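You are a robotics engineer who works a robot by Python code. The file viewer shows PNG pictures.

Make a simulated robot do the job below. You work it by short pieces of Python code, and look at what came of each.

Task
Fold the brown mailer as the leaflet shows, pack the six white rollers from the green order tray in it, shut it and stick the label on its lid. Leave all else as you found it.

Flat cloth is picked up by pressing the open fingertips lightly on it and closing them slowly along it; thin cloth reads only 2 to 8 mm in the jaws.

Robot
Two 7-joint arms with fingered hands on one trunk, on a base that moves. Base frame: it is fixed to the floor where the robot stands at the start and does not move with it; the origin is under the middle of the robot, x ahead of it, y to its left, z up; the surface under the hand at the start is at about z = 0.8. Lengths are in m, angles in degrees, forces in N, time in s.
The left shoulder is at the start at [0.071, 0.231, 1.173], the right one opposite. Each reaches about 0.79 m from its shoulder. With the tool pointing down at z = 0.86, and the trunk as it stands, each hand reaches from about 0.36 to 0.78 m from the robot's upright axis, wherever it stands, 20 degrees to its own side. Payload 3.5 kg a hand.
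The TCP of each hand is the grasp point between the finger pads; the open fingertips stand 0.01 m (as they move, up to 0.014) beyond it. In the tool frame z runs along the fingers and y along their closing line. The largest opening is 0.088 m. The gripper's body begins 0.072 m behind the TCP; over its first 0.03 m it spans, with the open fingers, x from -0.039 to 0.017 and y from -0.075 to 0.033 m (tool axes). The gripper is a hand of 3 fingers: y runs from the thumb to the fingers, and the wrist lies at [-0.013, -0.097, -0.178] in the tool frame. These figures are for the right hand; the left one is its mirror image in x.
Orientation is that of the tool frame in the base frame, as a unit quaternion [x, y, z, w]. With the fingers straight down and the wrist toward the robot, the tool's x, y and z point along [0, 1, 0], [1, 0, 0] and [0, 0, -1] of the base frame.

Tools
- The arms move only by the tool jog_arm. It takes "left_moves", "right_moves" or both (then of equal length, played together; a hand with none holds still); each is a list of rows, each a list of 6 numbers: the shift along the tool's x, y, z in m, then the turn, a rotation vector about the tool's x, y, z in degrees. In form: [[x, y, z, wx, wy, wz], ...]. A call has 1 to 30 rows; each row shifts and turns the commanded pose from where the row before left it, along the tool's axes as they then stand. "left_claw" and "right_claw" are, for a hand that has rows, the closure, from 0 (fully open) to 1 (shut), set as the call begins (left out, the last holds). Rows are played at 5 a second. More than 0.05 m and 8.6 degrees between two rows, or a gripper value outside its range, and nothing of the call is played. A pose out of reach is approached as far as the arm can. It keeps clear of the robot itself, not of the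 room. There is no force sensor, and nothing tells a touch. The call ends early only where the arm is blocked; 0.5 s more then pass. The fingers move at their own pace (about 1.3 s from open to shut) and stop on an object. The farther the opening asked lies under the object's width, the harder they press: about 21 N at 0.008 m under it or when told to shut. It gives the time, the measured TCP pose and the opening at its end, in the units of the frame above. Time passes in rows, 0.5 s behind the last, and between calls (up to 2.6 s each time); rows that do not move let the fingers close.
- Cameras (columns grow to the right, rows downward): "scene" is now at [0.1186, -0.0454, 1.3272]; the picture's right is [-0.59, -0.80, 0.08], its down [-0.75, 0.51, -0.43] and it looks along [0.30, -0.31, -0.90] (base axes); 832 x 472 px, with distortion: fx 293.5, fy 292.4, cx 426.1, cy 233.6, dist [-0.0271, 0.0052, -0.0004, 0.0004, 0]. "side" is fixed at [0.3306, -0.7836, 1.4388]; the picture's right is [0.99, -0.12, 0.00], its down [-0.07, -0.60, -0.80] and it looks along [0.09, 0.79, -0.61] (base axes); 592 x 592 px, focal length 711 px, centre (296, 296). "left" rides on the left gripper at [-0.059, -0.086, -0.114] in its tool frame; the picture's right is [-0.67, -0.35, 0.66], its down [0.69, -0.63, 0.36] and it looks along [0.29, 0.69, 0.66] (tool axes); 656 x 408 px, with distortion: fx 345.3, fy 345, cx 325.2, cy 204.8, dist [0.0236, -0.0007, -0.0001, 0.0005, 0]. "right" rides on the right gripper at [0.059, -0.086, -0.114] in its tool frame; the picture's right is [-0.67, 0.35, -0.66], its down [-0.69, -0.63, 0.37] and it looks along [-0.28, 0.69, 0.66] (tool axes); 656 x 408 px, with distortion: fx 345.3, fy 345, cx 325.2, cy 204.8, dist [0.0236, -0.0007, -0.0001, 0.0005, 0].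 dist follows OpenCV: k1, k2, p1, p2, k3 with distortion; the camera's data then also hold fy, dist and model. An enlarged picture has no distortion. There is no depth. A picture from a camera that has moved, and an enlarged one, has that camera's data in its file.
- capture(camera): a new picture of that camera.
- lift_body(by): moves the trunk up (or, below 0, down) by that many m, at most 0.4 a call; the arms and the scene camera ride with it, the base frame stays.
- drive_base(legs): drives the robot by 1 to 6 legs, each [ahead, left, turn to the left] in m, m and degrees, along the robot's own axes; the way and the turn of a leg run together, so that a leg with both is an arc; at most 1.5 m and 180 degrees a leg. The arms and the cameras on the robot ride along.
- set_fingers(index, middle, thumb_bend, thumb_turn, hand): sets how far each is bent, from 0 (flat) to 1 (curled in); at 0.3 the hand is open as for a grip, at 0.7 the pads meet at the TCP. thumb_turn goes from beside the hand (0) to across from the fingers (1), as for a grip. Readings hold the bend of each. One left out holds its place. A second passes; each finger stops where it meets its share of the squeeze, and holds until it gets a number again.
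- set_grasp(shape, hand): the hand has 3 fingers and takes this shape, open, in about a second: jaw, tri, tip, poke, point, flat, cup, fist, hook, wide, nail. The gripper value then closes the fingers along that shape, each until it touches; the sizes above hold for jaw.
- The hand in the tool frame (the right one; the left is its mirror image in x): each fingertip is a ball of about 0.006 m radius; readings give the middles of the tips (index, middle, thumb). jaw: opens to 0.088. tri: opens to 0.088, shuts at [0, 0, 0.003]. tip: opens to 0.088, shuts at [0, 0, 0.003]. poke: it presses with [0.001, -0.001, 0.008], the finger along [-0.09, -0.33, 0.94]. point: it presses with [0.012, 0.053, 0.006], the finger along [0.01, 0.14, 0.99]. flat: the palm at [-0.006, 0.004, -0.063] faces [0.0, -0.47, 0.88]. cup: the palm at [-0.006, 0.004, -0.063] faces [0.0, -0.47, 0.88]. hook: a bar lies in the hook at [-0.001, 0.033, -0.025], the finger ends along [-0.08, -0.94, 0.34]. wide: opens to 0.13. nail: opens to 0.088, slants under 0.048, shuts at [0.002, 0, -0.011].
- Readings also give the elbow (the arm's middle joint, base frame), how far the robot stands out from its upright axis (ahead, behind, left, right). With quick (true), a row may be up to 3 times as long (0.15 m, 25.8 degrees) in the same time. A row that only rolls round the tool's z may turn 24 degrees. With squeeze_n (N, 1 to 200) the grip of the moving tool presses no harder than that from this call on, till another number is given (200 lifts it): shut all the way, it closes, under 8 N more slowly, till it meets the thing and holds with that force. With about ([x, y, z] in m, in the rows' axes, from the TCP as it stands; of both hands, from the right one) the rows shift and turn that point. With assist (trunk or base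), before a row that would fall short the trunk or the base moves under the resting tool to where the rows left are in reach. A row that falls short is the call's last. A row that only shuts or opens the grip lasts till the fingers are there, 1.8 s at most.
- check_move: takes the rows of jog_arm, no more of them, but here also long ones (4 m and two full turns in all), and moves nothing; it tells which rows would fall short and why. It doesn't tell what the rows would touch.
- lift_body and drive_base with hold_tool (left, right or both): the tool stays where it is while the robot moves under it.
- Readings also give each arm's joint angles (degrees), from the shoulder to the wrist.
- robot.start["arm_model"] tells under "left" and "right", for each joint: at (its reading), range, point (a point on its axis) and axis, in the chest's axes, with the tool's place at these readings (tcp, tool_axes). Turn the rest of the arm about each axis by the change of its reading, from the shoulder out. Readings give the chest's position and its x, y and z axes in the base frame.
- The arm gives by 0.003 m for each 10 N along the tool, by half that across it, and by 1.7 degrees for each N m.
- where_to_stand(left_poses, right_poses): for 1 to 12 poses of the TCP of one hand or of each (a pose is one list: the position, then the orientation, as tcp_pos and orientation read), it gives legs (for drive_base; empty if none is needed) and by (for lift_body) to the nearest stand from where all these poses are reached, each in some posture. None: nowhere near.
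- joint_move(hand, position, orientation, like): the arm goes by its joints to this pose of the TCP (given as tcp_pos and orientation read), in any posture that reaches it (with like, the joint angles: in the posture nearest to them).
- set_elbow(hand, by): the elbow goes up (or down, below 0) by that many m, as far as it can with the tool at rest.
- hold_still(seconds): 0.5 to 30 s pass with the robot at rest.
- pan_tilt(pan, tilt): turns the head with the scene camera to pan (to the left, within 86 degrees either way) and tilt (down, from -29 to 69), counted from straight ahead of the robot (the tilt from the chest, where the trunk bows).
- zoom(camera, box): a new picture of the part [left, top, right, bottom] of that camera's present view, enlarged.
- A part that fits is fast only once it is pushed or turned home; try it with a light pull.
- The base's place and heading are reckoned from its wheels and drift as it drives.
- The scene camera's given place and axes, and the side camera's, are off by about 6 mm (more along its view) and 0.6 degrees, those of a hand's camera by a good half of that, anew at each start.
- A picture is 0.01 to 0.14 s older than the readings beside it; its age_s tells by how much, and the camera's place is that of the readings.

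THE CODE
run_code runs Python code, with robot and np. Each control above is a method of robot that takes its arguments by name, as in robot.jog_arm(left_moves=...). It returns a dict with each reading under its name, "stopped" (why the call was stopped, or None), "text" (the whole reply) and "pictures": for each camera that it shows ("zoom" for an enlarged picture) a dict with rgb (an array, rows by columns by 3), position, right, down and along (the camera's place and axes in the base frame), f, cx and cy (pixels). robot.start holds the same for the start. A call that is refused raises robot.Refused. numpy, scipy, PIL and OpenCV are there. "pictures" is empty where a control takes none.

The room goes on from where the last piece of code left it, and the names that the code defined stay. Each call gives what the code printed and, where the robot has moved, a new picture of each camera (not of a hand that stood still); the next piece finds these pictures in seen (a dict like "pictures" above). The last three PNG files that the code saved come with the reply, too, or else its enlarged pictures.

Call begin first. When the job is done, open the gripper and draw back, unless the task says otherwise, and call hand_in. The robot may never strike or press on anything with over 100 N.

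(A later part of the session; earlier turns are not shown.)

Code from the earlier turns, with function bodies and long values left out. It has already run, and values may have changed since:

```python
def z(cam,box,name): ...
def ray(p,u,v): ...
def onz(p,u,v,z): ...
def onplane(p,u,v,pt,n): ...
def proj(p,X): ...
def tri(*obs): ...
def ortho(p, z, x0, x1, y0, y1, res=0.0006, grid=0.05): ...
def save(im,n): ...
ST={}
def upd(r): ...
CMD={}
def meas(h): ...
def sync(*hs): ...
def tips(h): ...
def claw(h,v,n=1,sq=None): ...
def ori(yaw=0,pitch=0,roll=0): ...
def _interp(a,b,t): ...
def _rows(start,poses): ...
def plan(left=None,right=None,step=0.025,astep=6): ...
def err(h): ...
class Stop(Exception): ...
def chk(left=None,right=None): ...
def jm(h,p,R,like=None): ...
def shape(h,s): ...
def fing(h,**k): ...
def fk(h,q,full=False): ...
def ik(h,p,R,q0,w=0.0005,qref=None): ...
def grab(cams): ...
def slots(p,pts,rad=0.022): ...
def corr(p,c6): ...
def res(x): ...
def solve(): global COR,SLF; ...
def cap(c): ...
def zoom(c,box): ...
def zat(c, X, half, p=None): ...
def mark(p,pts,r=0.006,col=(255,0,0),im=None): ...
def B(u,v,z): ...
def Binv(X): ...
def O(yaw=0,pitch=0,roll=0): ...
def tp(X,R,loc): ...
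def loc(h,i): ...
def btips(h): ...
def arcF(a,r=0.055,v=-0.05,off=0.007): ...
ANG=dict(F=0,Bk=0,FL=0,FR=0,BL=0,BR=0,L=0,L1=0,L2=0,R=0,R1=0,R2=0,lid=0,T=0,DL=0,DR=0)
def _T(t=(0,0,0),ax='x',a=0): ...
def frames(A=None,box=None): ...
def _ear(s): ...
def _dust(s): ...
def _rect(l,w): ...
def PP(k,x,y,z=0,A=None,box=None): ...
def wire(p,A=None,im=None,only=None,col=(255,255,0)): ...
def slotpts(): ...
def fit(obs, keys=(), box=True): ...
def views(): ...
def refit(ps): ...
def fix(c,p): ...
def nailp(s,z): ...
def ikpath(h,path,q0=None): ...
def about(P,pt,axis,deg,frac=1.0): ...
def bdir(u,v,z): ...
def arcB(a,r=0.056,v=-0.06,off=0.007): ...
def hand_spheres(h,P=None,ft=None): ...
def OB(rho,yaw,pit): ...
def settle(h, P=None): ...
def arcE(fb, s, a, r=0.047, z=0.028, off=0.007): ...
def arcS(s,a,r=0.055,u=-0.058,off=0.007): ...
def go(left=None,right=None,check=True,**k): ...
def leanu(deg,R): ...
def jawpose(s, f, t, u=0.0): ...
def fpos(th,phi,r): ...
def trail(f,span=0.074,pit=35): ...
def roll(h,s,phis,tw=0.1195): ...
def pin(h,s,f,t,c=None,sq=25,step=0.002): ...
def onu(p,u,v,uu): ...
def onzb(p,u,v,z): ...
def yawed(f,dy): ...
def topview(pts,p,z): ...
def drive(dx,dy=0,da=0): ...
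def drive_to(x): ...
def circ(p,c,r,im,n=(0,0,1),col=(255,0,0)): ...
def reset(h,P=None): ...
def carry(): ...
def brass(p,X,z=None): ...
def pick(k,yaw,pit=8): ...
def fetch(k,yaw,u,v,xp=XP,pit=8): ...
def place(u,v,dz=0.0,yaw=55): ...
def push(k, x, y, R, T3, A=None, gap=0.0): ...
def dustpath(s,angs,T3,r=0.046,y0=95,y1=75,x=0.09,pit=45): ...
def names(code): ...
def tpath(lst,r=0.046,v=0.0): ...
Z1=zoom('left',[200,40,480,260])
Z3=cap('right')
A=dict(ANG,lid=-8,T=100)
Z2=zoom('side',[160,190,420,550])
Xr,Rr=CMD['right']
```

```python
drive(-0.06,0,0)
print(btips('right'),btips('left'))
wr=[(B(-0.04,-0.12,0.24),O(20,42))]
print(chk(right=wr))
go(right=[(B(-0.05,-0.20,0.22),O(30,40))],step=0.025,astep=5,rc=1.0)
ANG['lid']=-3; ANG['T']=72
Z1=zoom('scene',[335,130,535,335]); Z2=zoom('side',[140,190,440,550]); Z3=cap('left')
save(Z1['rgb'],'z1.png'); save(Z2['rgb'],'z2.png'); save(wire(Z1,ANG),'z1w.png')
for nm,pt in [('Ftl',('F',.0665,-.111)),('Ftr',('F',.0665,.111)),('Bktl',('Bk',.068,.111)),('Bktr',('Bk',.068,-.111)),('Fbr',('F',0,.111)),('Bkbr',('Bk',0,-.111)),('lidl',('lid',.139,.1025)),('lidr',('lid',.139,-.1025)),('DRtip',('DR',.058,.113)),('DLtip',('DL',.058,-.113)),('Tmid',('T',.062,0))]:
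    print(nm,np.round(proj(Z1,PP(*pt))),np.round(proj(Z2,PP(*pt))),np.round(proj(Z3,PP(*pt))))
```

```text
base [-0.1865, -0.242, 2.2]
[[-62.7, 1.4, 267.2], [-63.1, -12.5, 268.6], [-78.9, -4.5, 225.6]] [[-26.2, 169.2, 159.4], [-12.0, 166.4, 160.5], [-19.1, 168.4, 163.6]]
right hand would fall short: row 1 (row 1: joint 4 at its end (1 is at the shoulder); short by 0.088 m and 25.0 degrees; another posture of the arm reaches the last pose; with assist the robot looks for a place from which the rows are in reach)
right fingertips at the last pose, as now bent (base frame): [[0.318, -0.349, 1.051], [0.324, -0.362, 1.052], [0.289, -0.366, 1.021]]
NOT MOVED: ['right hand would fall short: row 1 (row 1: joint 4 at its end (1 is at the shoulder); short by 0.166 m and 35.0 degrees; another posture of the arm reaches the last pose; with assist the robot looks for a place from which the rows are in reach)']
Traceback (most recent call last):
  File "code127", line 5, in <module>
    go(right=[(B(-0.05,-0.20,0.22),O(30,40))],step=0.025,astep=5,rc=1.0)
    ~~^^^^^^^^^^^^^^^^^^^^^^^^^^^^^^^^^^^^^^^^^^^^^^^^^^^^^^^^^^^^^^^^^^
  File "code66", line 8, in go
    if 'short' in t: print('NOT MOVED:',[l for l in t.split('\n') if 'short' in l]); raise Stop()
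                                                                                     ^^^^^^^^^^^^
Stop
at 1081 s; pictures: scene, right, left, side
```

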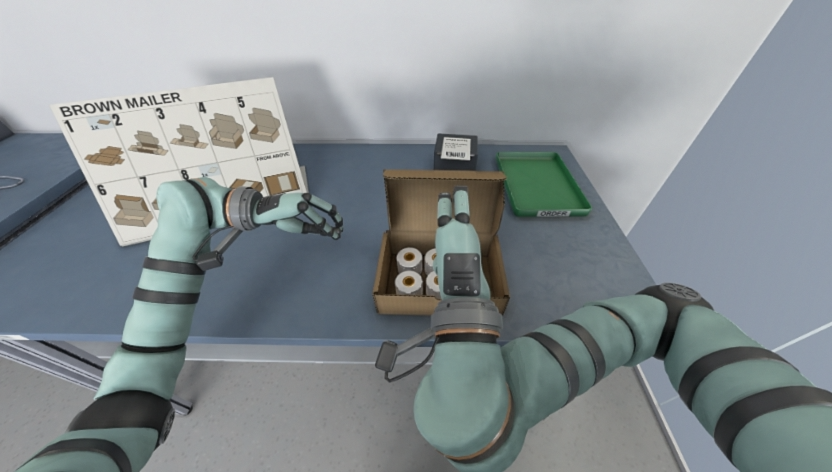

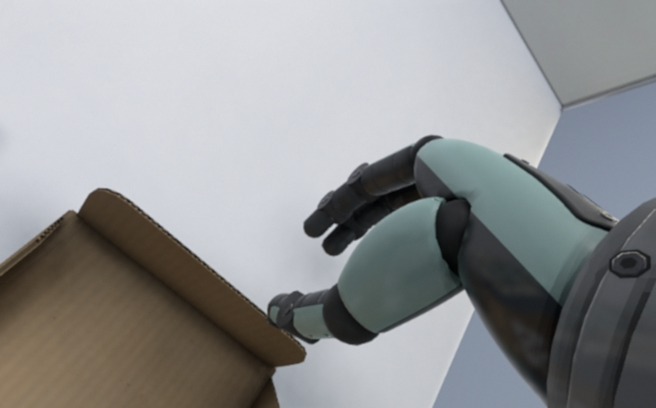

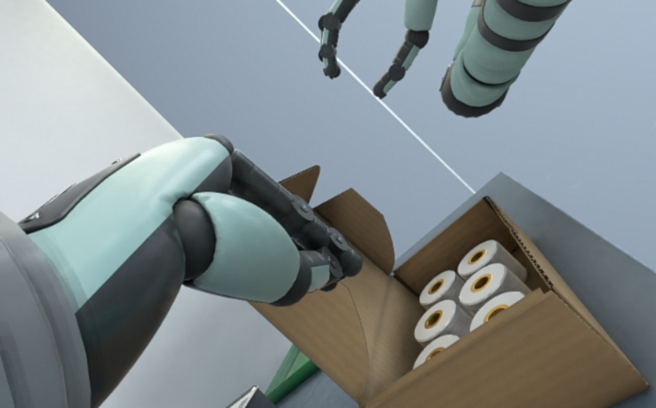

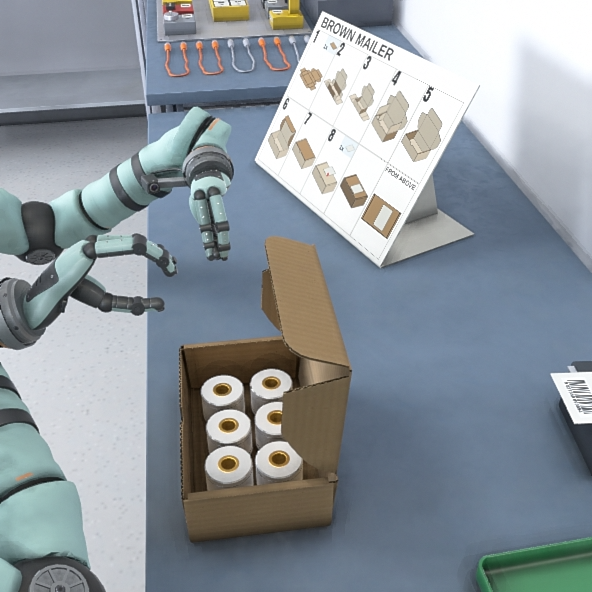

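```python
print(ST['right_joint angles'],ST['right_elbow'],ST['chest position'],Binv(CMD['right'][0]))
for wr in [[(B(-0.04,0,0.20),O(0,55)),(B(-0.03,-0.10,0.17),O(10,35)),(B(0.0,-0.2,0.17),O(30,35))],
           [(B(-0.04,0,0.22),O(0,40)),(B(-0.03,-0.10,0.2),O(10,25)),(B(0.0,-0.2,0.17),O(30,35))],
           [(B(-0.04,0,0.20),O(0,55)),(B(-0.075,0,0.11),O(0,42)),(B(-0.065,0,0.08),O(0,42))],
           [(B(-0.04,0,0.20),O(0,55)),(B(-0.095,0,0.12),O(20,42)),(B(-0.065,0,0.08),O(20,42))]]:
    print(chk(right=wr)); print()
```

```text
[71.6, 28.5, -72.8, 136.3, 11.3, -147.2, 126.9] [0.1819, -0.5185, 0.9641] [-0.1531, -0.2373, 1.0952] [-0.0739 -0.0035  0.2477]
every row is in reach
right fingertips at the last pose, as now bent (base frame): [[0.358, -0.425, 0.979], [0.366, -0.437, 0.98], [0.329, -0.449, 0.953]]

every row is in reach
right fingertips at the last pose, as now bent (base frame): [[0.358, -0.425, 0.979], [0.366, -0.437, 0.98], [0.329, -0.449, 0.953]]

every row is in reach
right fingertips at the last pose, as now bent (base frame): [[0.295, -0.235, 0.891], [0.296, -0.249, 0.892], [0.262, -0.241, 0.861]]

every row is in reach
right fingertips at the last pose, as now bent (base frame): [[0.293, -0.229, 0.891], [0.298, -0.242, 0.892], [0.263, -0.246, 0.861]]
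at 1084 s; pictures: scene, side
```

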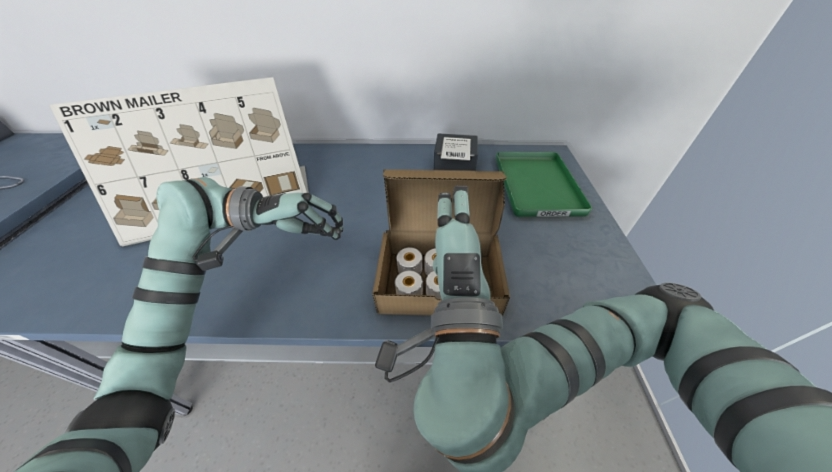

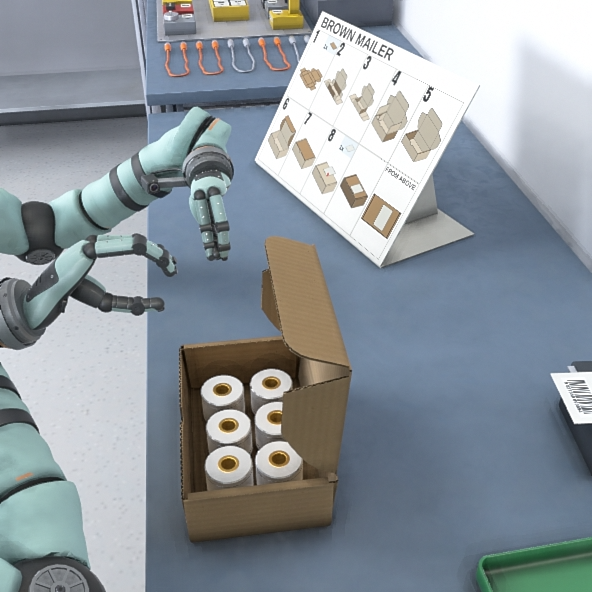

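```python
wr=[(B(-0.045,0,0.20),O(0,55)),(B(-0.095,0,0.12),O(15,40)),(B(-0.10,0,0.06),O(15,38))]
go(right=wr,step=0.02,astep=5,rc=1.0)
print(btips('right'),ST['right_joint angles'],ST['right_elbow'])
ANG['lid']=-3; ANG['T']=72
Z1=zoom('scene',[335,130,535,335]); Z2=zoom('side',[140,190,440,550]); Z3=cap('left')
save(Z1['rgb'],'z1.png'); save(Z2['rgb'],'z2.png'); save(wire(Z1,ANG),'z1w.png')
for nm,pt in [('Ftl',('F',.0665,-.111)),('Ftr',('F',.0665,.111)),('Bktl',('Bk',.068,.111)),('Bktr',('Bk',.068,-.111)),('Fbr',('F',0,.111)),('Bkbr',('Bk',0,-.111)),('lidl',('lid',.139,.1025)),('lidr',('lid',.139,-.1025)),('DRtip',('DR',.058,.113)),('DLtip',('DL',.058,-.113)),('Tmid',('T',.062,0))]:
    print(nm,np.round(proj(Z1,PP(*pt))),np.round(proj(Z2,PP(*pt))),np.round(proj(Z3,PP(*pt))))
```

```text
right at [ 0.2411 -0.242   0.8582] err mm [-1.2 -0.7 -1.8] deg [ 0.3 -0.2 -0.1]
[[-98.1, 5.4, 58.3], [-97.7, -7.0, 57.4], [-98.6, 0.2, 59.0]] [60.2, 37.2, -81.0, 135.7, 15.4, -118.3, 125.8] [0.14, -0.5783, 0.9308]
Ftl [[276. 379.]] [[117. 262.]] [[553. 289.]]
Ftr [[582. 387.]] [[119. 513.]] [[488. 196.]]
Bktl [[302. 234.]] [[315. 243.]] [[361. 410.]]
Bktr [[555. 240.]] [[366. 485.]] [[393. 272.]]
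Fbr [[565. 432.]] [[130. 580.]] [[531. 238.]]
Bkbr [[543. 292.]] [[360. 553.]] [[432. 309.]]
lidl [[297.  93.]] [[334.  93.]] [[218. 271.]]
lidr [[574.  98.]] [[392. 304.]] [[309. 204.]]
DRtip [[575. 172.]] [[280. 338.]] [[351. 184.]]
DLtip [[301. 166.]] [[248. 134.]] [[292. 237.]]
Tmid [[437. 114.]] [[264. 162.]] [[294. 172.]]
at 1091 s; pictures: scene, right, side, z1.png, z2.png, z1w.png
```

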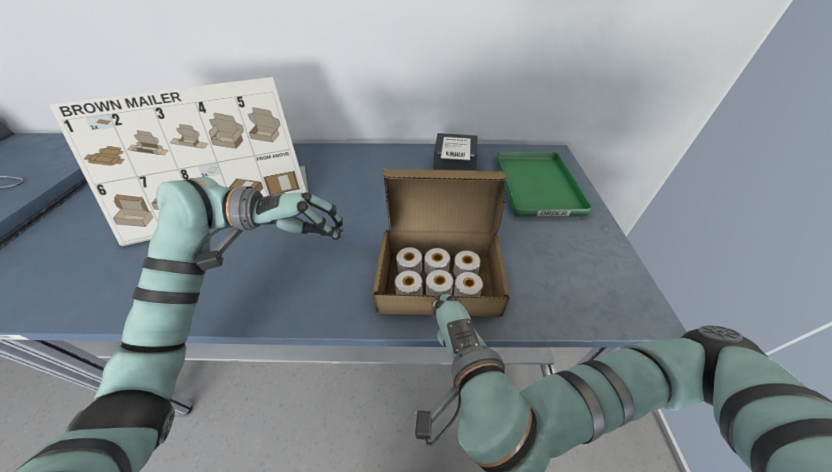

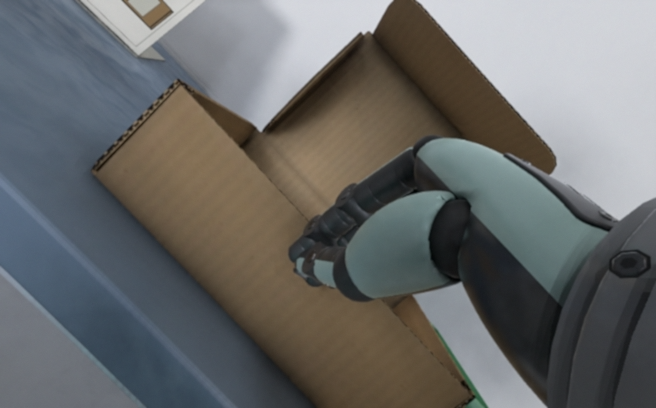

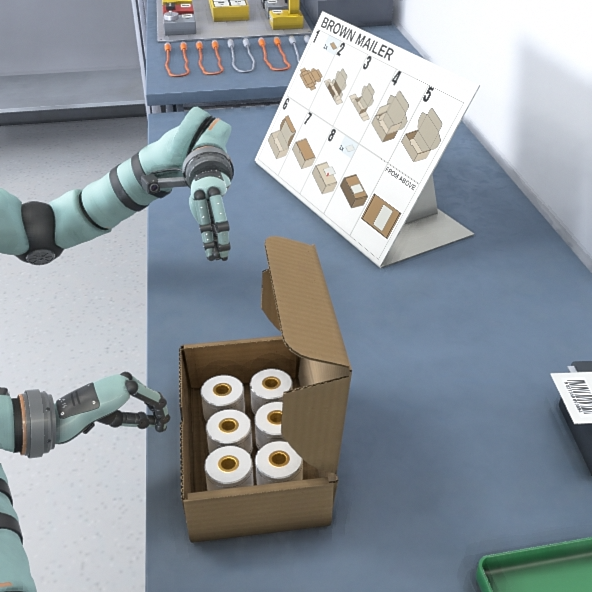

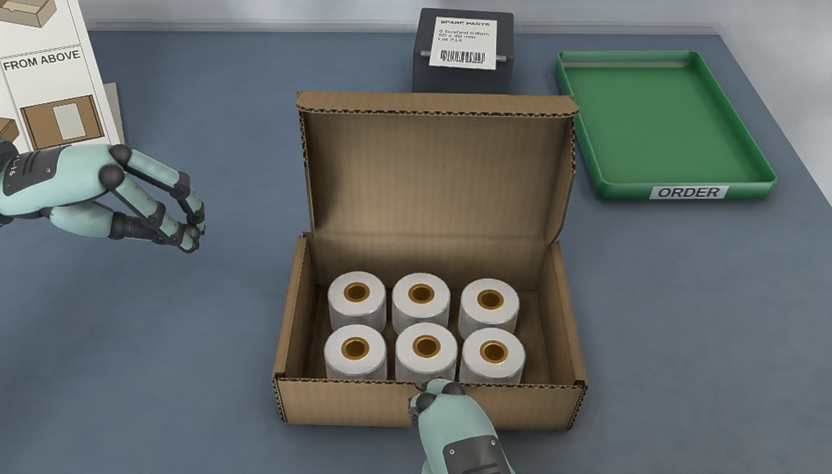

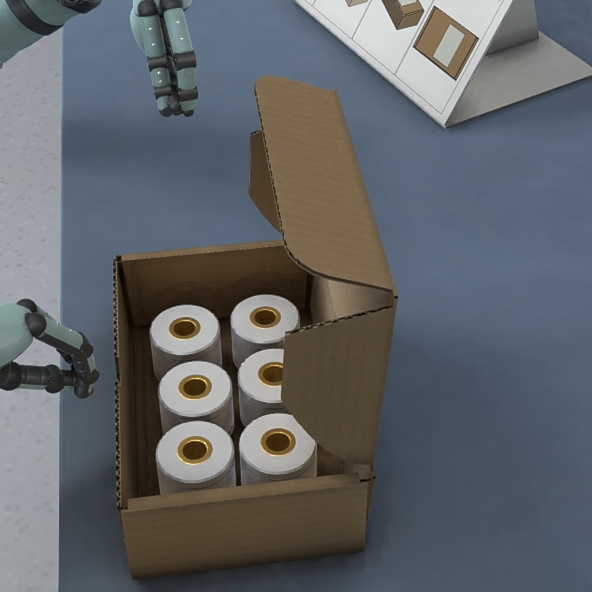

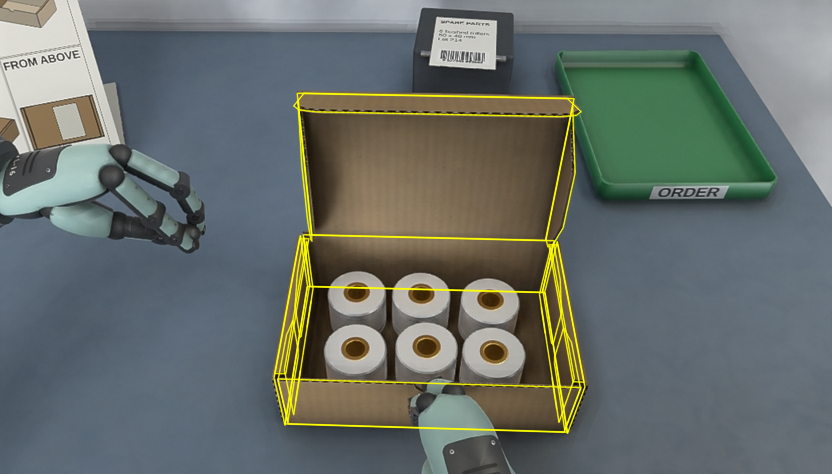

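```python
obs=[(Z1,274,378,'F',.0665,-.111),(Z1,584,385,'F',.0665,.111),(Z1,298,91,'lid',.139,.1025),(Z1,573,96,'lid',.139,-.1025),(Z1,304,231,'Bk',.068,.111),(Z1,437,113,'T',.062,0),
(Z2,116,260,'F',.0665,-.111),(Z2,118,511,'F',.0665,.111),(Z2,373,479,'Bk',.068,-.111),(Z2,364,549,'Bk',0,-.111),(Z2,132,577,'F',0,.111),(Z2,336,90,'lid',.139,.1025),(Z2,397,298,'lid',.139,-.1025),(Z2,285,332,'DR',.058,.113),(Z2,251,133,'DL',.058,-.113)]
fit(obs,['Bk','lid','T','F','DR','DL'])
LT3=np.array([loc('left',i) for i in range(3)]); RT3=np.array([loc('right',i) for i in range(3)])
print(LT3,RT3)
print(np.round(leanu(10,O(-90,0)).as_matrix().T,2))
def lidA(th,phi=None):
    A=dict(ANG); A['lid']=180-A['Bk']-th
    if phi is not None: A['T']=phi
    return A
for th in [94,60,30,0]:
    A=lidA(th); print(th,np.round(Binv(PP('lid',.139,0,0,A)),4),np.round(Binv(PP('T',.062,0,0,A)),4))
def lpush(th,x,gap=0.0,lean=-8,pit=25,v=0.0):
    R_=leanu(lean,O(-90,pit))
    return push('lid',x,v,R_,LT3,lidA(th),gap)
for th,x in [(94,0.12),(60,0.1),(30,0.045)]:
    o=lpush(th,x); print(type(o),o)
```

```text
box [ 0.3442 -0.2395  0.8   ] 0.64 {'Bk': np.float64(86.1), 'lid': np.float64(0.2), 'T': np.float64(71.8), 'F': np.float64(87.9), 'DR': np.float64(98.1), 'DL': np.float64(97.8)} res mm [ 0.8  0.5 -2.4  1.4 -1.7  0.2 -1.   0.2 -2.5 -0.1 -1.  -0.   0.7  1.4  0.8  0.9  0.4  2.2 -0.8  1.5  1.2  0.8  0.6  1.5 -0.4  2.4 -0.  -0.   0.2 -0.1]
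[[-0.0043 -0.0022  0.0012]
 [ 0.0096  0.0014  0.0033]
 [ 0.0027  0.0018 -0.0007]] [[ 0.0051  0.0036  0.0028]
 [-0.007   0.0009  0.0017]
 [ 0.0002  0.0027  0.0011]]
[[ 0.98  0.01  0.17]
 [ 0.01 -1.    0.  ]
 [ 0.17  0.   -0.98]]
94 [0.0864 0.     0.2075] [0.029  0.     0.2309]
60 [0.0072 0.     0.1892] [-0.0535  0.      0.1766]
30 [-0.0437  0.      0.1383] [-0.0899  0.      0.097 ]
0 [-0.0623  0.      0.0688] [-0.0817  0.      0.0099]
<class 'tuple'> (array([ 0.4409, -0.2376,  0.9889]), Rotation.from_matrix(array([[ 0.9902,  0.0689, -0.1214],
                            [ 0.0111, -0.9056, -0.424 ],
                            [-0.1392,  0.4185, -0.8975]])))
<class 'tuple'> (array([ 0.3799, -0.2383,  0.9635]), Rotation.from_matrix(array([[ 0.9902,  0.0689, -0.1214],
                            [ 0.0111, -0.9056, -0.424 ],
                            [-0.1392,  0.4185, -0.8975]])))
<class 'tuple'> (array([ 0.3848, -0.2382,  0.902 ]), Rotation.from_matrix(array([[ 0.9902,  0.0689, -0.1214],
                            [ 0.0111, -0.9056, -0.424 ],
                            [-0.1392,  0.4185, -0.8975]])))
at 1091 s; pictures: none, as the robot has not moved
```

```python
RL=O(-83,18)
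def lpush(th,x,gap=0.0,R_=None,v=0.0):
    return push('lid',x,v,R_ if R_ is not None else RL,LT3,lidA(th),gap)
wl=[(B(0.02,0.19,0.26),RL),(B(0.10,0.12,0.265),RL),(B(0.112,0.0,0.25),RL),lpush(94,0.122,0.016)]
print(chk(left=wl+[lpush(80,0.118),lpush(60,0.1),lpush(45,0.07),lpush(30,0.045),lpush(20,0.045)]))
go(left=wl,step=0.02,astep=5)
RR=O(15,38)
pr=push('F',0.04,0,RR,RT3,ANG,0.003); print(Binv(pr[0]))
go(right=pr,step=0.006)
print(btips('left'),btips('right'))
```

```text
every row is in reach
left fingertips at the last pose, as now bent (base frame): [[0.375, -0.238, 0.893], [0.389, -0.241, 0.893], [0.381, -0.241, 0.896]]
left at [ 0.4584 -0.2415  0.9892] err mm [ 1.5 -3.6 -0.3] deg [-0.1 -0.2  0.1]
[-0.0871 -0.0002  0.0406]
right at [ 0.2559 -0.241   0.8419] err mm [-1.2 -0.3  1.3] deg [ 0.4 -0.4 -0.1]
[[108.7, -0.9, 187.8], [123.0, -3.2, 186.9], [116.0, -3.2, 190.8]] [[-84.0, 5.7, 42.8], [-84.8, -6.8, 41.1], [-85.7, 0.4, 42.7]]
at 1101 s; pictures: scene, right, left, side
```

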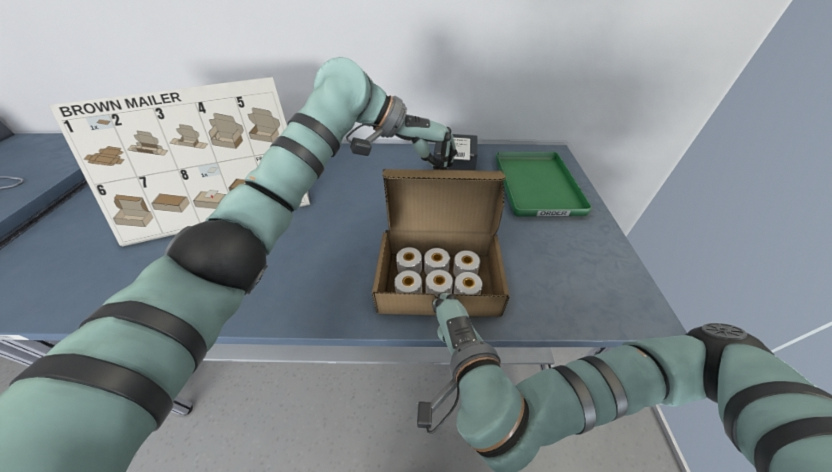

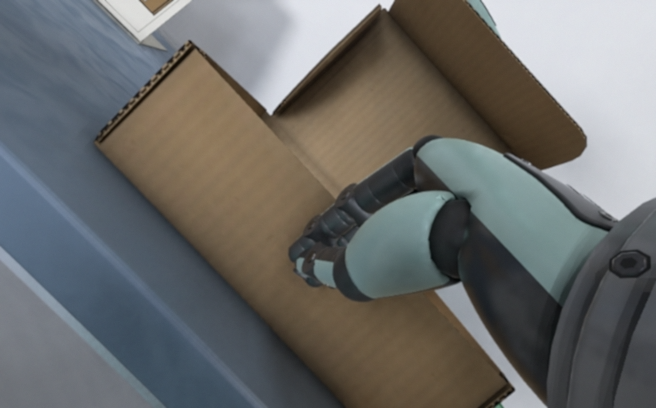

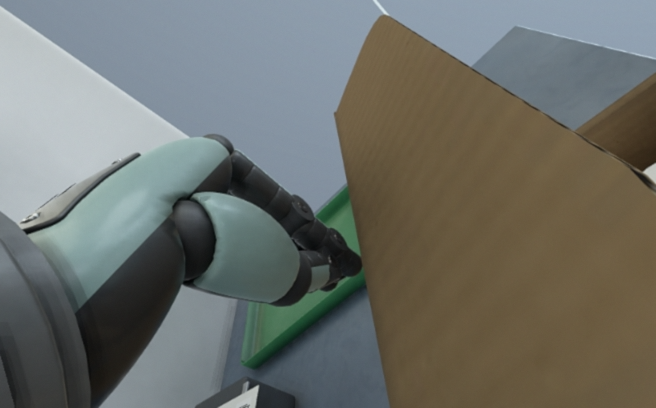

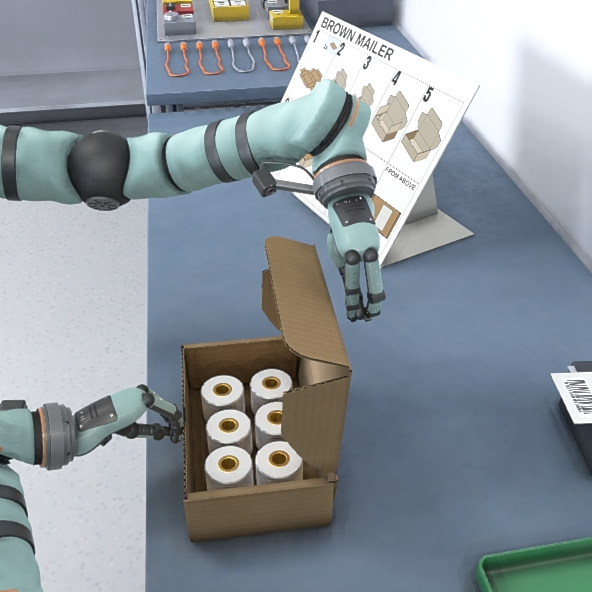

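```python
go(left=[lpush(94,0.122),lpush(85,0.12),lpush(75,0.115),lpush(65,0.108),lpush(55,0.098)],step=0.006)
print(btips('left'),err('right'))
A=lidA(55)
Z1=zoom('scene',[335,150,535,335]); Z2=zoom('side',[140,230,420,560])
save(Z1['rgb'],'z1.png'); save(Z2['rgb'],'z2.png'); save(wire(Z2,A,only=['lid','T','DL','DR','F','Bk']),'z2w.png')
```

```text
left at [ 0.3735 -0.2408  0.9574] err mm [ 0.5 -2.  -0.6] deg [-0.1 -0.2  0.1]
[[26.8, -1.8, 155.2], [40.4, -3.9, 154.2], [33.6, -1.8, 157.7]] (array([-0.0007, -0.0014,  0.0003]), array([ 0.314 , -0.1974, -0.2394]))
at 1109 s; pictures: scene, left, side, z1.png, z2.png, z2w.png
```

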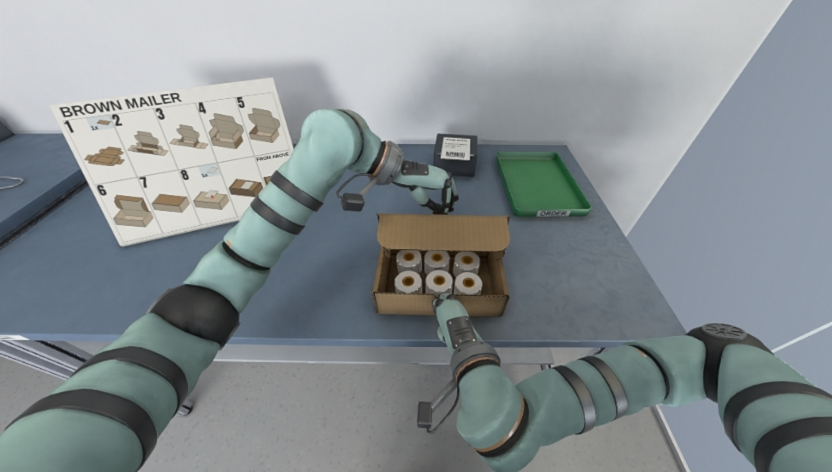

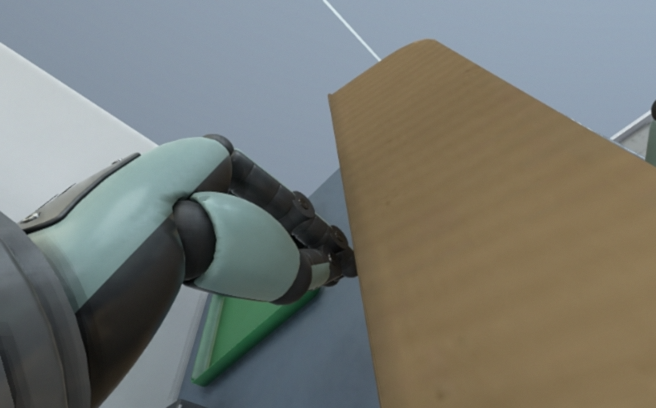

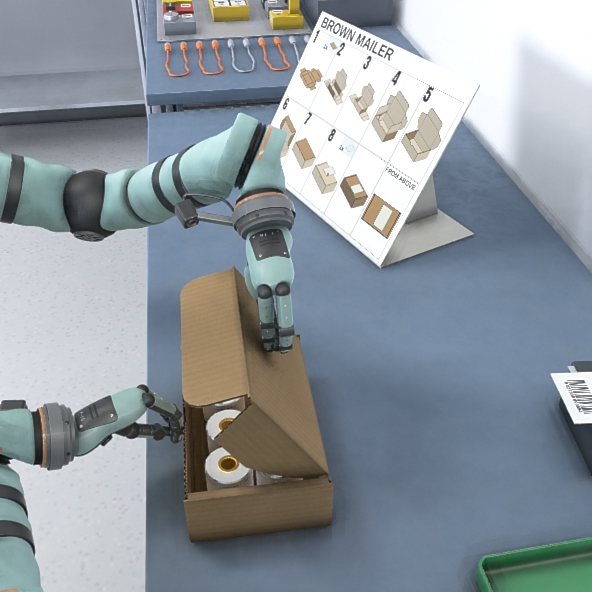

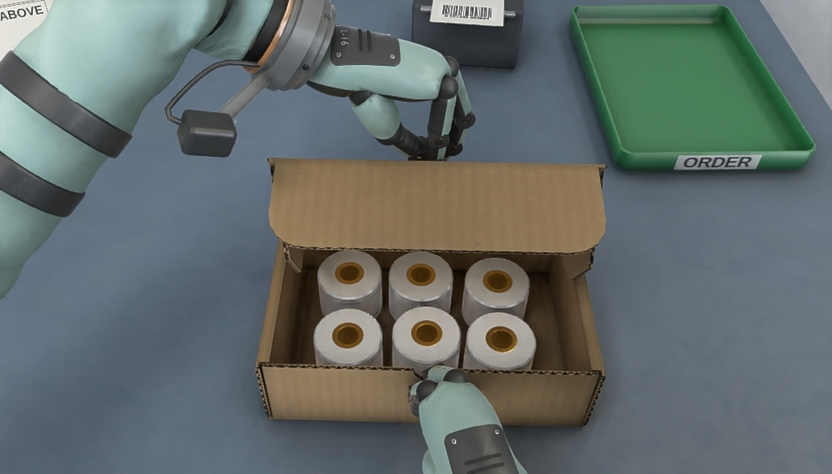

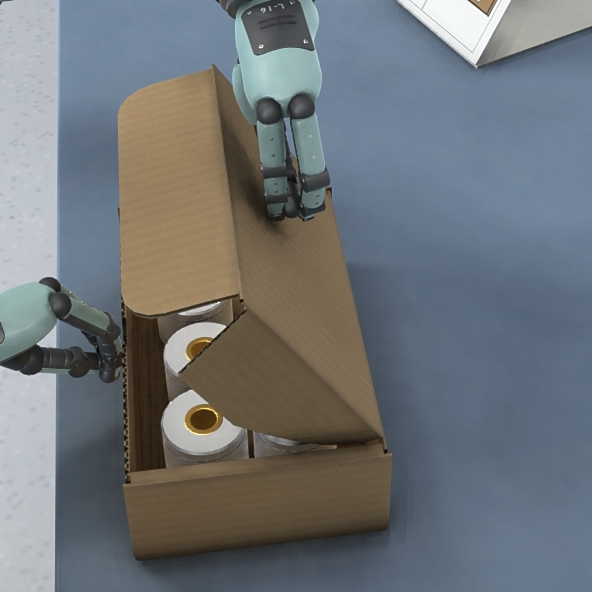

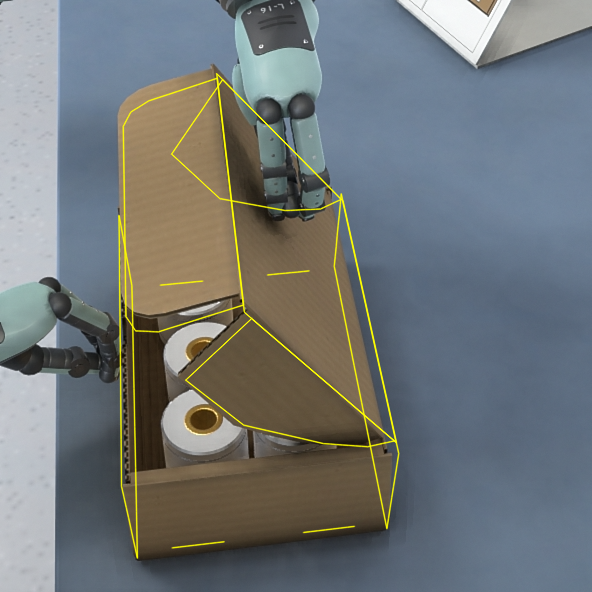

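```python
ANG['lid']=33; 
obs=[(Z1,257,363,'F',.0665,-.111),(Z1,604,374,'F',.0665,.111),(Z1,269,158,'lid',.139,.1025),(Z1,606,165,'lid',.139,-.1025),(Z1,437,251,'T',.062,0),
(Z2,125,484,'F',.0665,.111),(Z2,391,453,'Bk',.068,-.111),(Z2,388,527,'Bk',0,-.111),(Z2,136,558,'F',0,.111),(Z2,213,65,'lid',.139,.1025),(Z2,243,302,'lid',.139,-.1025),(Z2,179,374,'DR',.058,.113)]
fit(obs,['Bk','lid','T','F','DR'])
print('theta',180-ANG['Bk']-ANG['lid'], 'front top',np.round(Binv(PP('F',.0665,0)),4))
for phi in [100,103,106,110]:
    for th in [28,26,24,22,20,16]:
        print(phi,th,np.round(Binv(PP('T',.062,0,0,lidA(th,phi)))[[0,2]]*1000,1),end=' | ')
    print()
print(Binv(lpush(180-ANG['Bk']-ANG['lid'],0.098)[0]),Binv(meas('left')[0]))
```

```text
box [ 0.3439 -0.2398  0.8   ] 0.9 {'Bk': np.float64(91.5), 'lid': np.float64(29.8), 'T': np.float64(69.4), 'F': np.float64(90.3), 'DR': np.float64(96.5)} res mm [ 2.1  2.3 -4.4 -0.1 -1.8  1.3 -1.5  0.6 -1.2 -0.1  1.   2.  -2.1  1.5 -0.6  1.6  0.8  1.2  2.   1.1  1.4  1.4  0.4  0. ]
theta 58.673330442252166 front top [-0.0716 -0.      0.0675]
100 28 [-71.7  75.3] | 100 26 [-71.8  70.3] | 100 24 [-71.8  65.4] | 100 22 [-71.5  60.4] | 100 20 [-71.2  55.5] | 100 16 [-69.9  45.6] | 
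103 28 [-68.5  74.3] | 103 26 [-68.6  69.5] | 103 24 [-68.6  64.7] | 103 22 [-68.3  59.8] | 103 20 [-67.9  55. ] | 103 16 [-66.6  45.4] | 
106 28 [-65.4  73.6] | 106 26 [-65.5  68.9] | 106 24 [-65.4  64.1] | 106 22 [-65.1  59.4] | 106 20 [-64.7  54.7] | 106 16 [-63.4  45.3] | 
110 28 [-61.1  72.8] | 110 26 [-61.2  68.3] | 110 24 [-61.1  63.7] | 110 22 [-60.8  59.1] | 110 20 [-60.4  54.5] | 110 16 [-59.1  45.4] | 
[0.0283 0.0004 0.1609] [ 0.0296 -0.0015  0.1574]
at 1109 s; pictures: none, as the robot has not moved
```

```python
def tpush(th,phi,r,pit=45,yaw=5,gap=0.0):
    return push('T',r,0,O(yaw,pit),RT3,lidA(th,phi),gap)
wait=[(B(-0.105,0,0.06),O(10,36)),(B(-0.118,0,0.10),O(0,28)),(B(-0.118,0,0.155),O(0,25))]
seq=[tpush(37,70,0.046,30,0,0.015),tpush(37,70,0.046,32,0),tpush(37,85,0.044,38),tpush(37,100,0.042,43),tpush(37,110,0.040,45),tpush(29,110,0.040,45),tpush(21,110,0.040,45)]
for X_,R_ in seq: print(np.round(Binv(X_),4))
print(chk(right=wait+seq))
go(right=wait,step=0.015,astep=4)
go(left=[lpush(52,0.088),lpush(45,0.072),lpush(37,0.055)],step=0.005)
print(btips('left'),btips('right'))
A=lidA(37,70)
Z1=zoom('scene',[335,170,535,345]); Z2=zoom('side',[120,250,400,560]); Z3=cap('right')
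save(wire(Z3,A,only=['lid','T','DL','DR','F']),'z3w.png'); save(Z2['rgb'],'z2.png'); save(wire(Z2,A,only=['lid','T','DL','DR','F','Bk']),'z2w.png')
```

```text
[-0.095   0.0006  0.1474]
[-0.0868  0.0006  0.1347]
[-0.0792  0.0003  0.1252]
[-0.0701  0.0003  0.1186]
[-0.0633  0.0003  0.1164]
[-0.0687  0.0003  0.0978]
[-0.0715  0.0003  0.0786]
every row is in reach
right fingertips at the last pose, as now bent (base frame): [[0.277, -0.234, 0.879], [0.275, -0.247, 0.877], [0.274, -0.24, 0.878]]
right at [ 0.2259 -0.2403  0.9547] err mm [ 0.   1.4 -0.3] deg [ 0.1 -0.1 -0.1]
left at [ 0.3751 -0.241   0.9142] err mm [ 0.4 -2.1  1.4] deg [-0.1 -0.1  0. ]
[[26.6, 3.6, 112.5], [38.0, -7.0, 112.0], [32.7, -5.2, 115.3]] [[-112.3, 6.2, 154.3], [-116.6, -5.7, 153.6], [-115.2, 1.5, 154.9]]
at 1116 s; pictures: scene, right, left, side, z3w.png, z2.png, z2w.png
```

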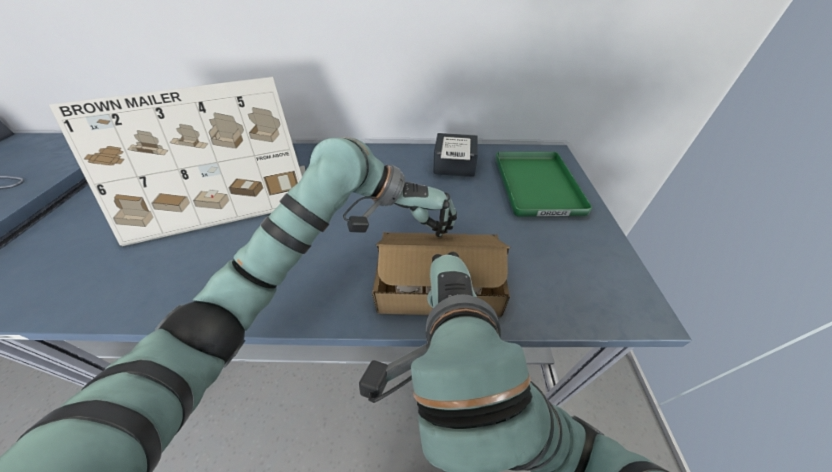

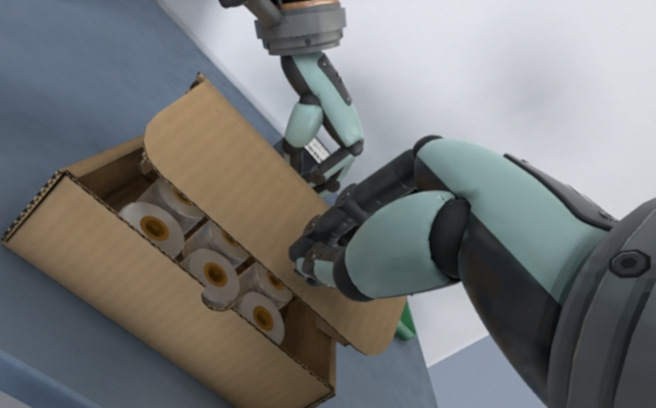

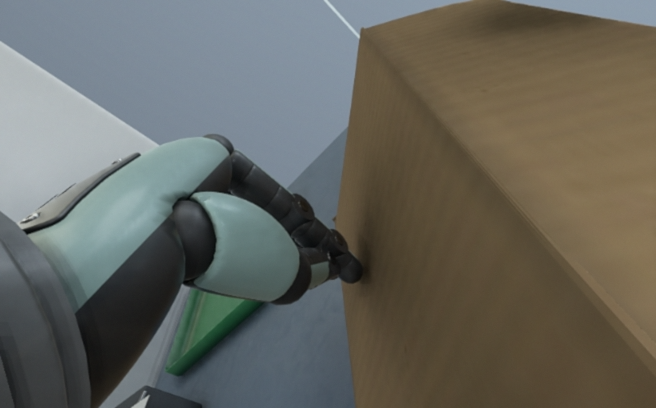

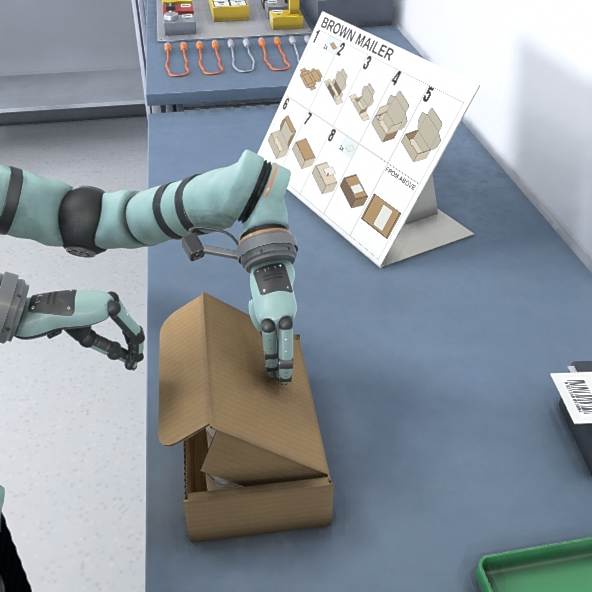

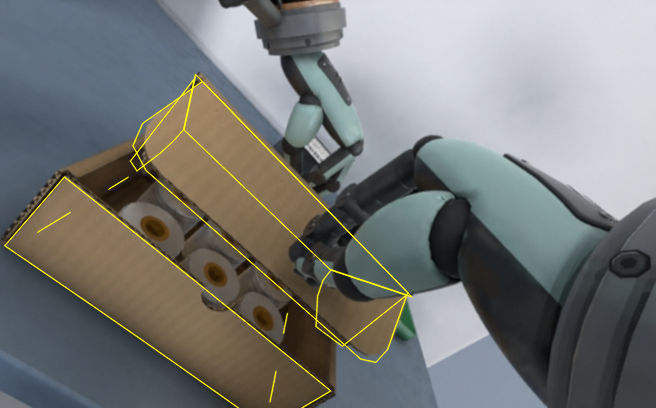

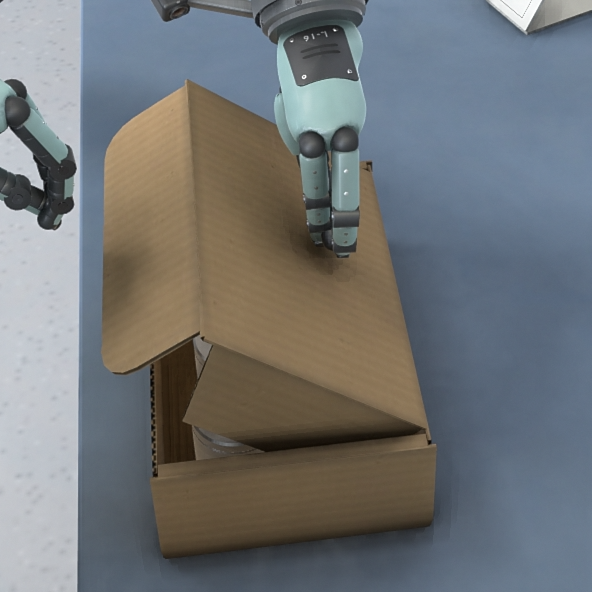

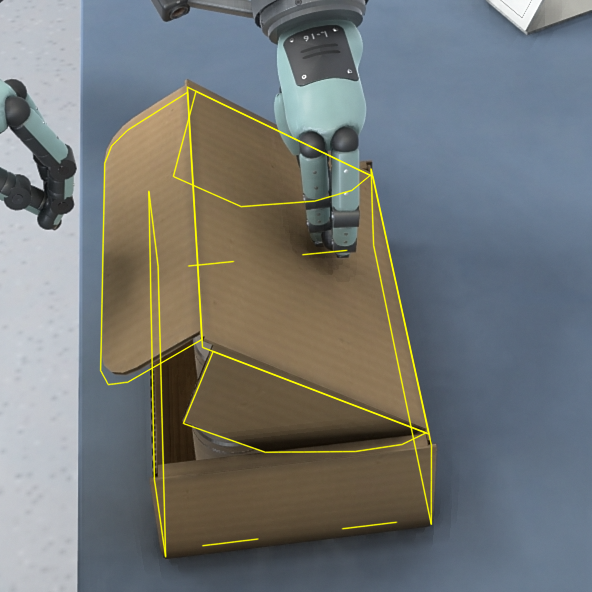

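```python
go(right=seq[:1],step=0.008,astep=3)
go(right=seq[1:5],step=0.004,astep=2)
print(btips('left'),btips('right'),err('left'))
A=lidA(37,108)
Z1=zoom('scene',[335,170,535,345]); Z2=zoom('side',[120,250,400,560]); Z3=cap('right')
save(wire(Z3,A,only=['lid','T','F']),'z3w.png'); save(Z2['rgb'],'z2.png'); save(wire(Z2,A,only=['lid','T','DR','F','Bk']),'z2w.png')
```

```text
right at [ 0.249  -0.2396  0.9466] err mm [ 0.1  1.1 -0.8] deg [-0.2  0.1 -0.3]
right at [ 0.2798 -0.2393  0.9158] err mm [-0.8  1.2 -0.6] deg [ 0.1 -0.4  0. ]
[[27.7, 4.3, 111.6], [39.1, -6.3, 111.1], [33.8, -4.5, 114.4]] [[-59.5, 7.0, 116.6], [-61.6, -5.3, 115.2], [-61.4, 2.0, 117.0]] (array([ 0.0015, -0.0014,  0.0005]), array([-0.1003, -0.1822,  0.0538]))
at 1120 s; pictures: scene, right, side, z3w.png, z2.png, z2w.png
```

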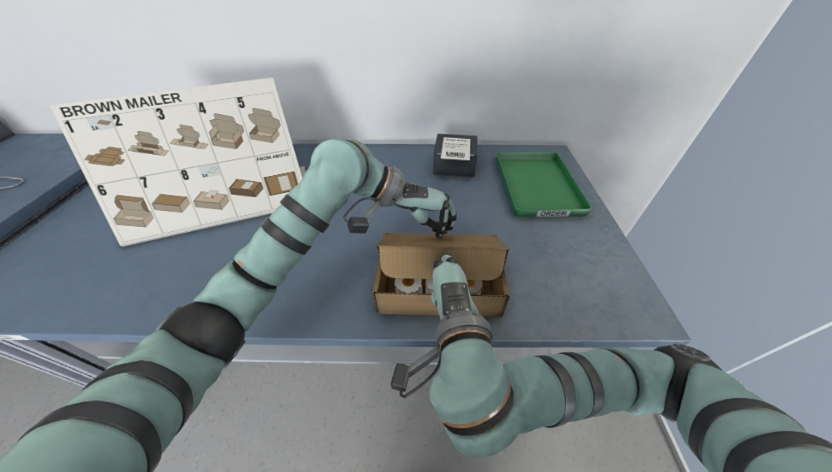

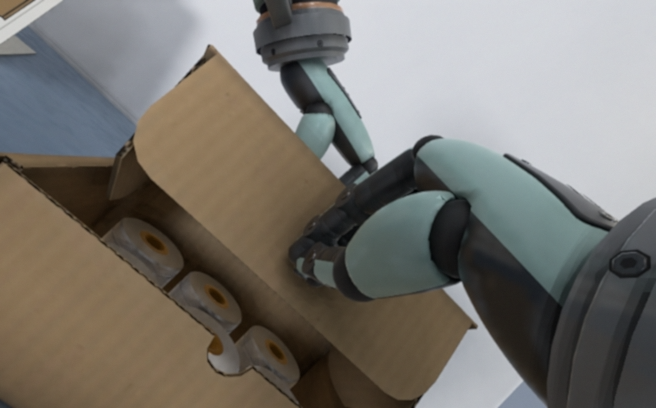

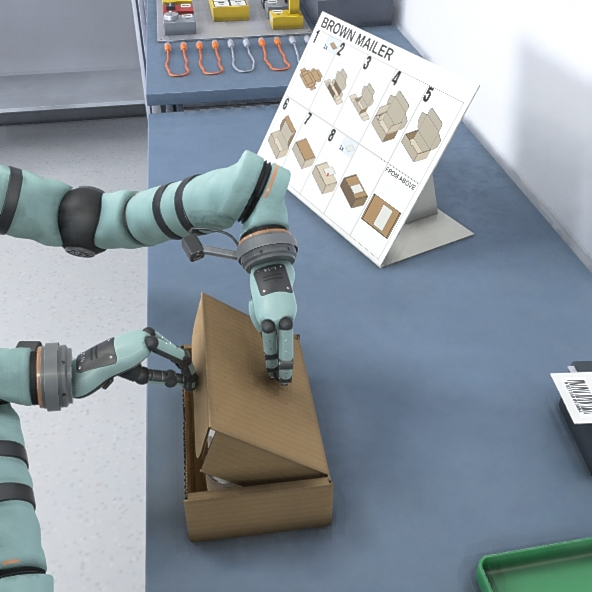

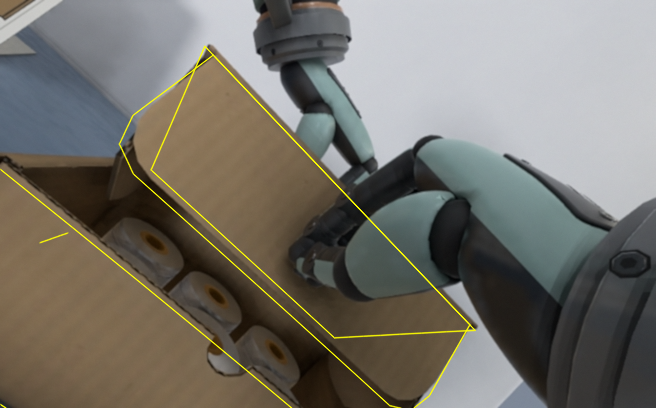

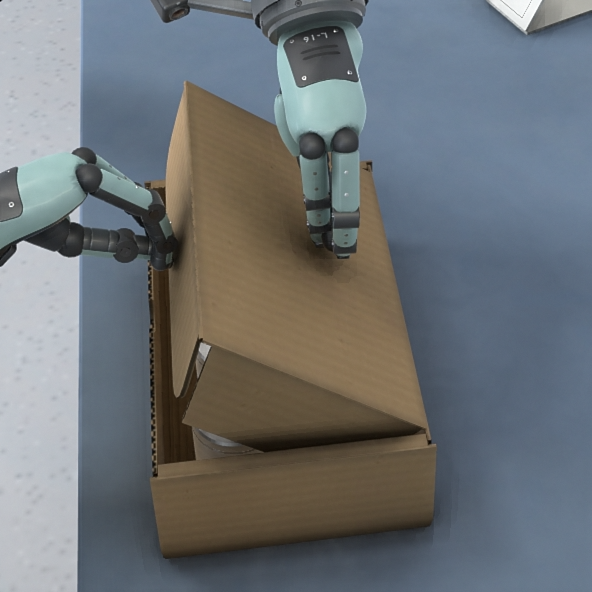

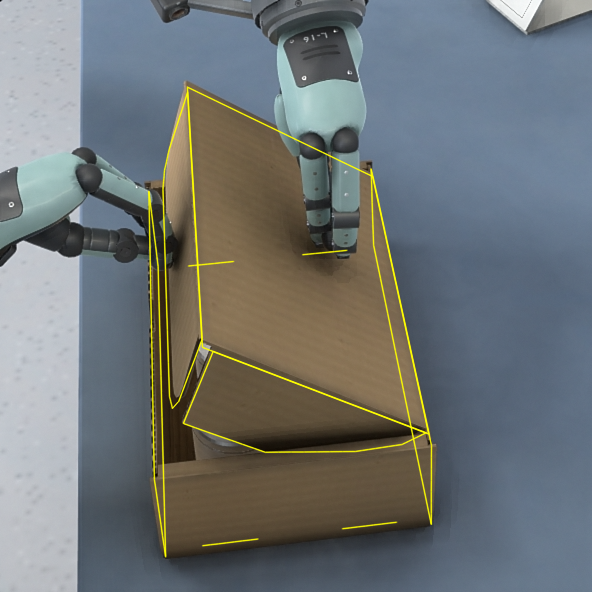

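```python
ths=[33,29,25,21]
go(left=[lpush(t,0.055) for t in ths],right=[tpush(t,108,0.040,45) for t in ths],step=0.003,astep=2)
print(btips('left'),btips('right'),err('left'),err('right'))
A=lidA(21,108)
Z1=zoom('scene',[335,190,535,345]); Z2=zoom('side',[120,280,400,560]); Z3=cap('right')
save(Z1['rgb'],'z1.png'); save(Z2['rgb'],'z2.png'); save(wire(Z2,A,only=['lid','T','DR','F','Bk']),'z2w.png')
```

```text
left at [ 0.3638 -0.2414  0.9006] err mm [ 0.  -2.3  1.1] deg [-0.1 -0.2  0.1]
right at [ 0.2681 -0.2397  0.8791] err mm [-2.9  1.   0.2] deg [ 0.1 -0.5 -0.1]
[[15.3, 3.3, 98.9], [26.7, -7.2, 98.4], [21.4, -5.4, 101.7]] [[-70.9, 7.0, 80.1], [-73.3, -5.5, 78.5], [-73.1, 1.7, 80.3]] (array([ 0.    , -0.0023,  0.0011]), array([-0.1003, -0.1822,  0.0538])) (array([-0.0029,  0.001 ,  0.0002]), array([ 0.0753, -0.4981, -0.0905]))
at 1123 s; pictures: scene, right, left, side, z1.png, z2.png, z2w.png
```

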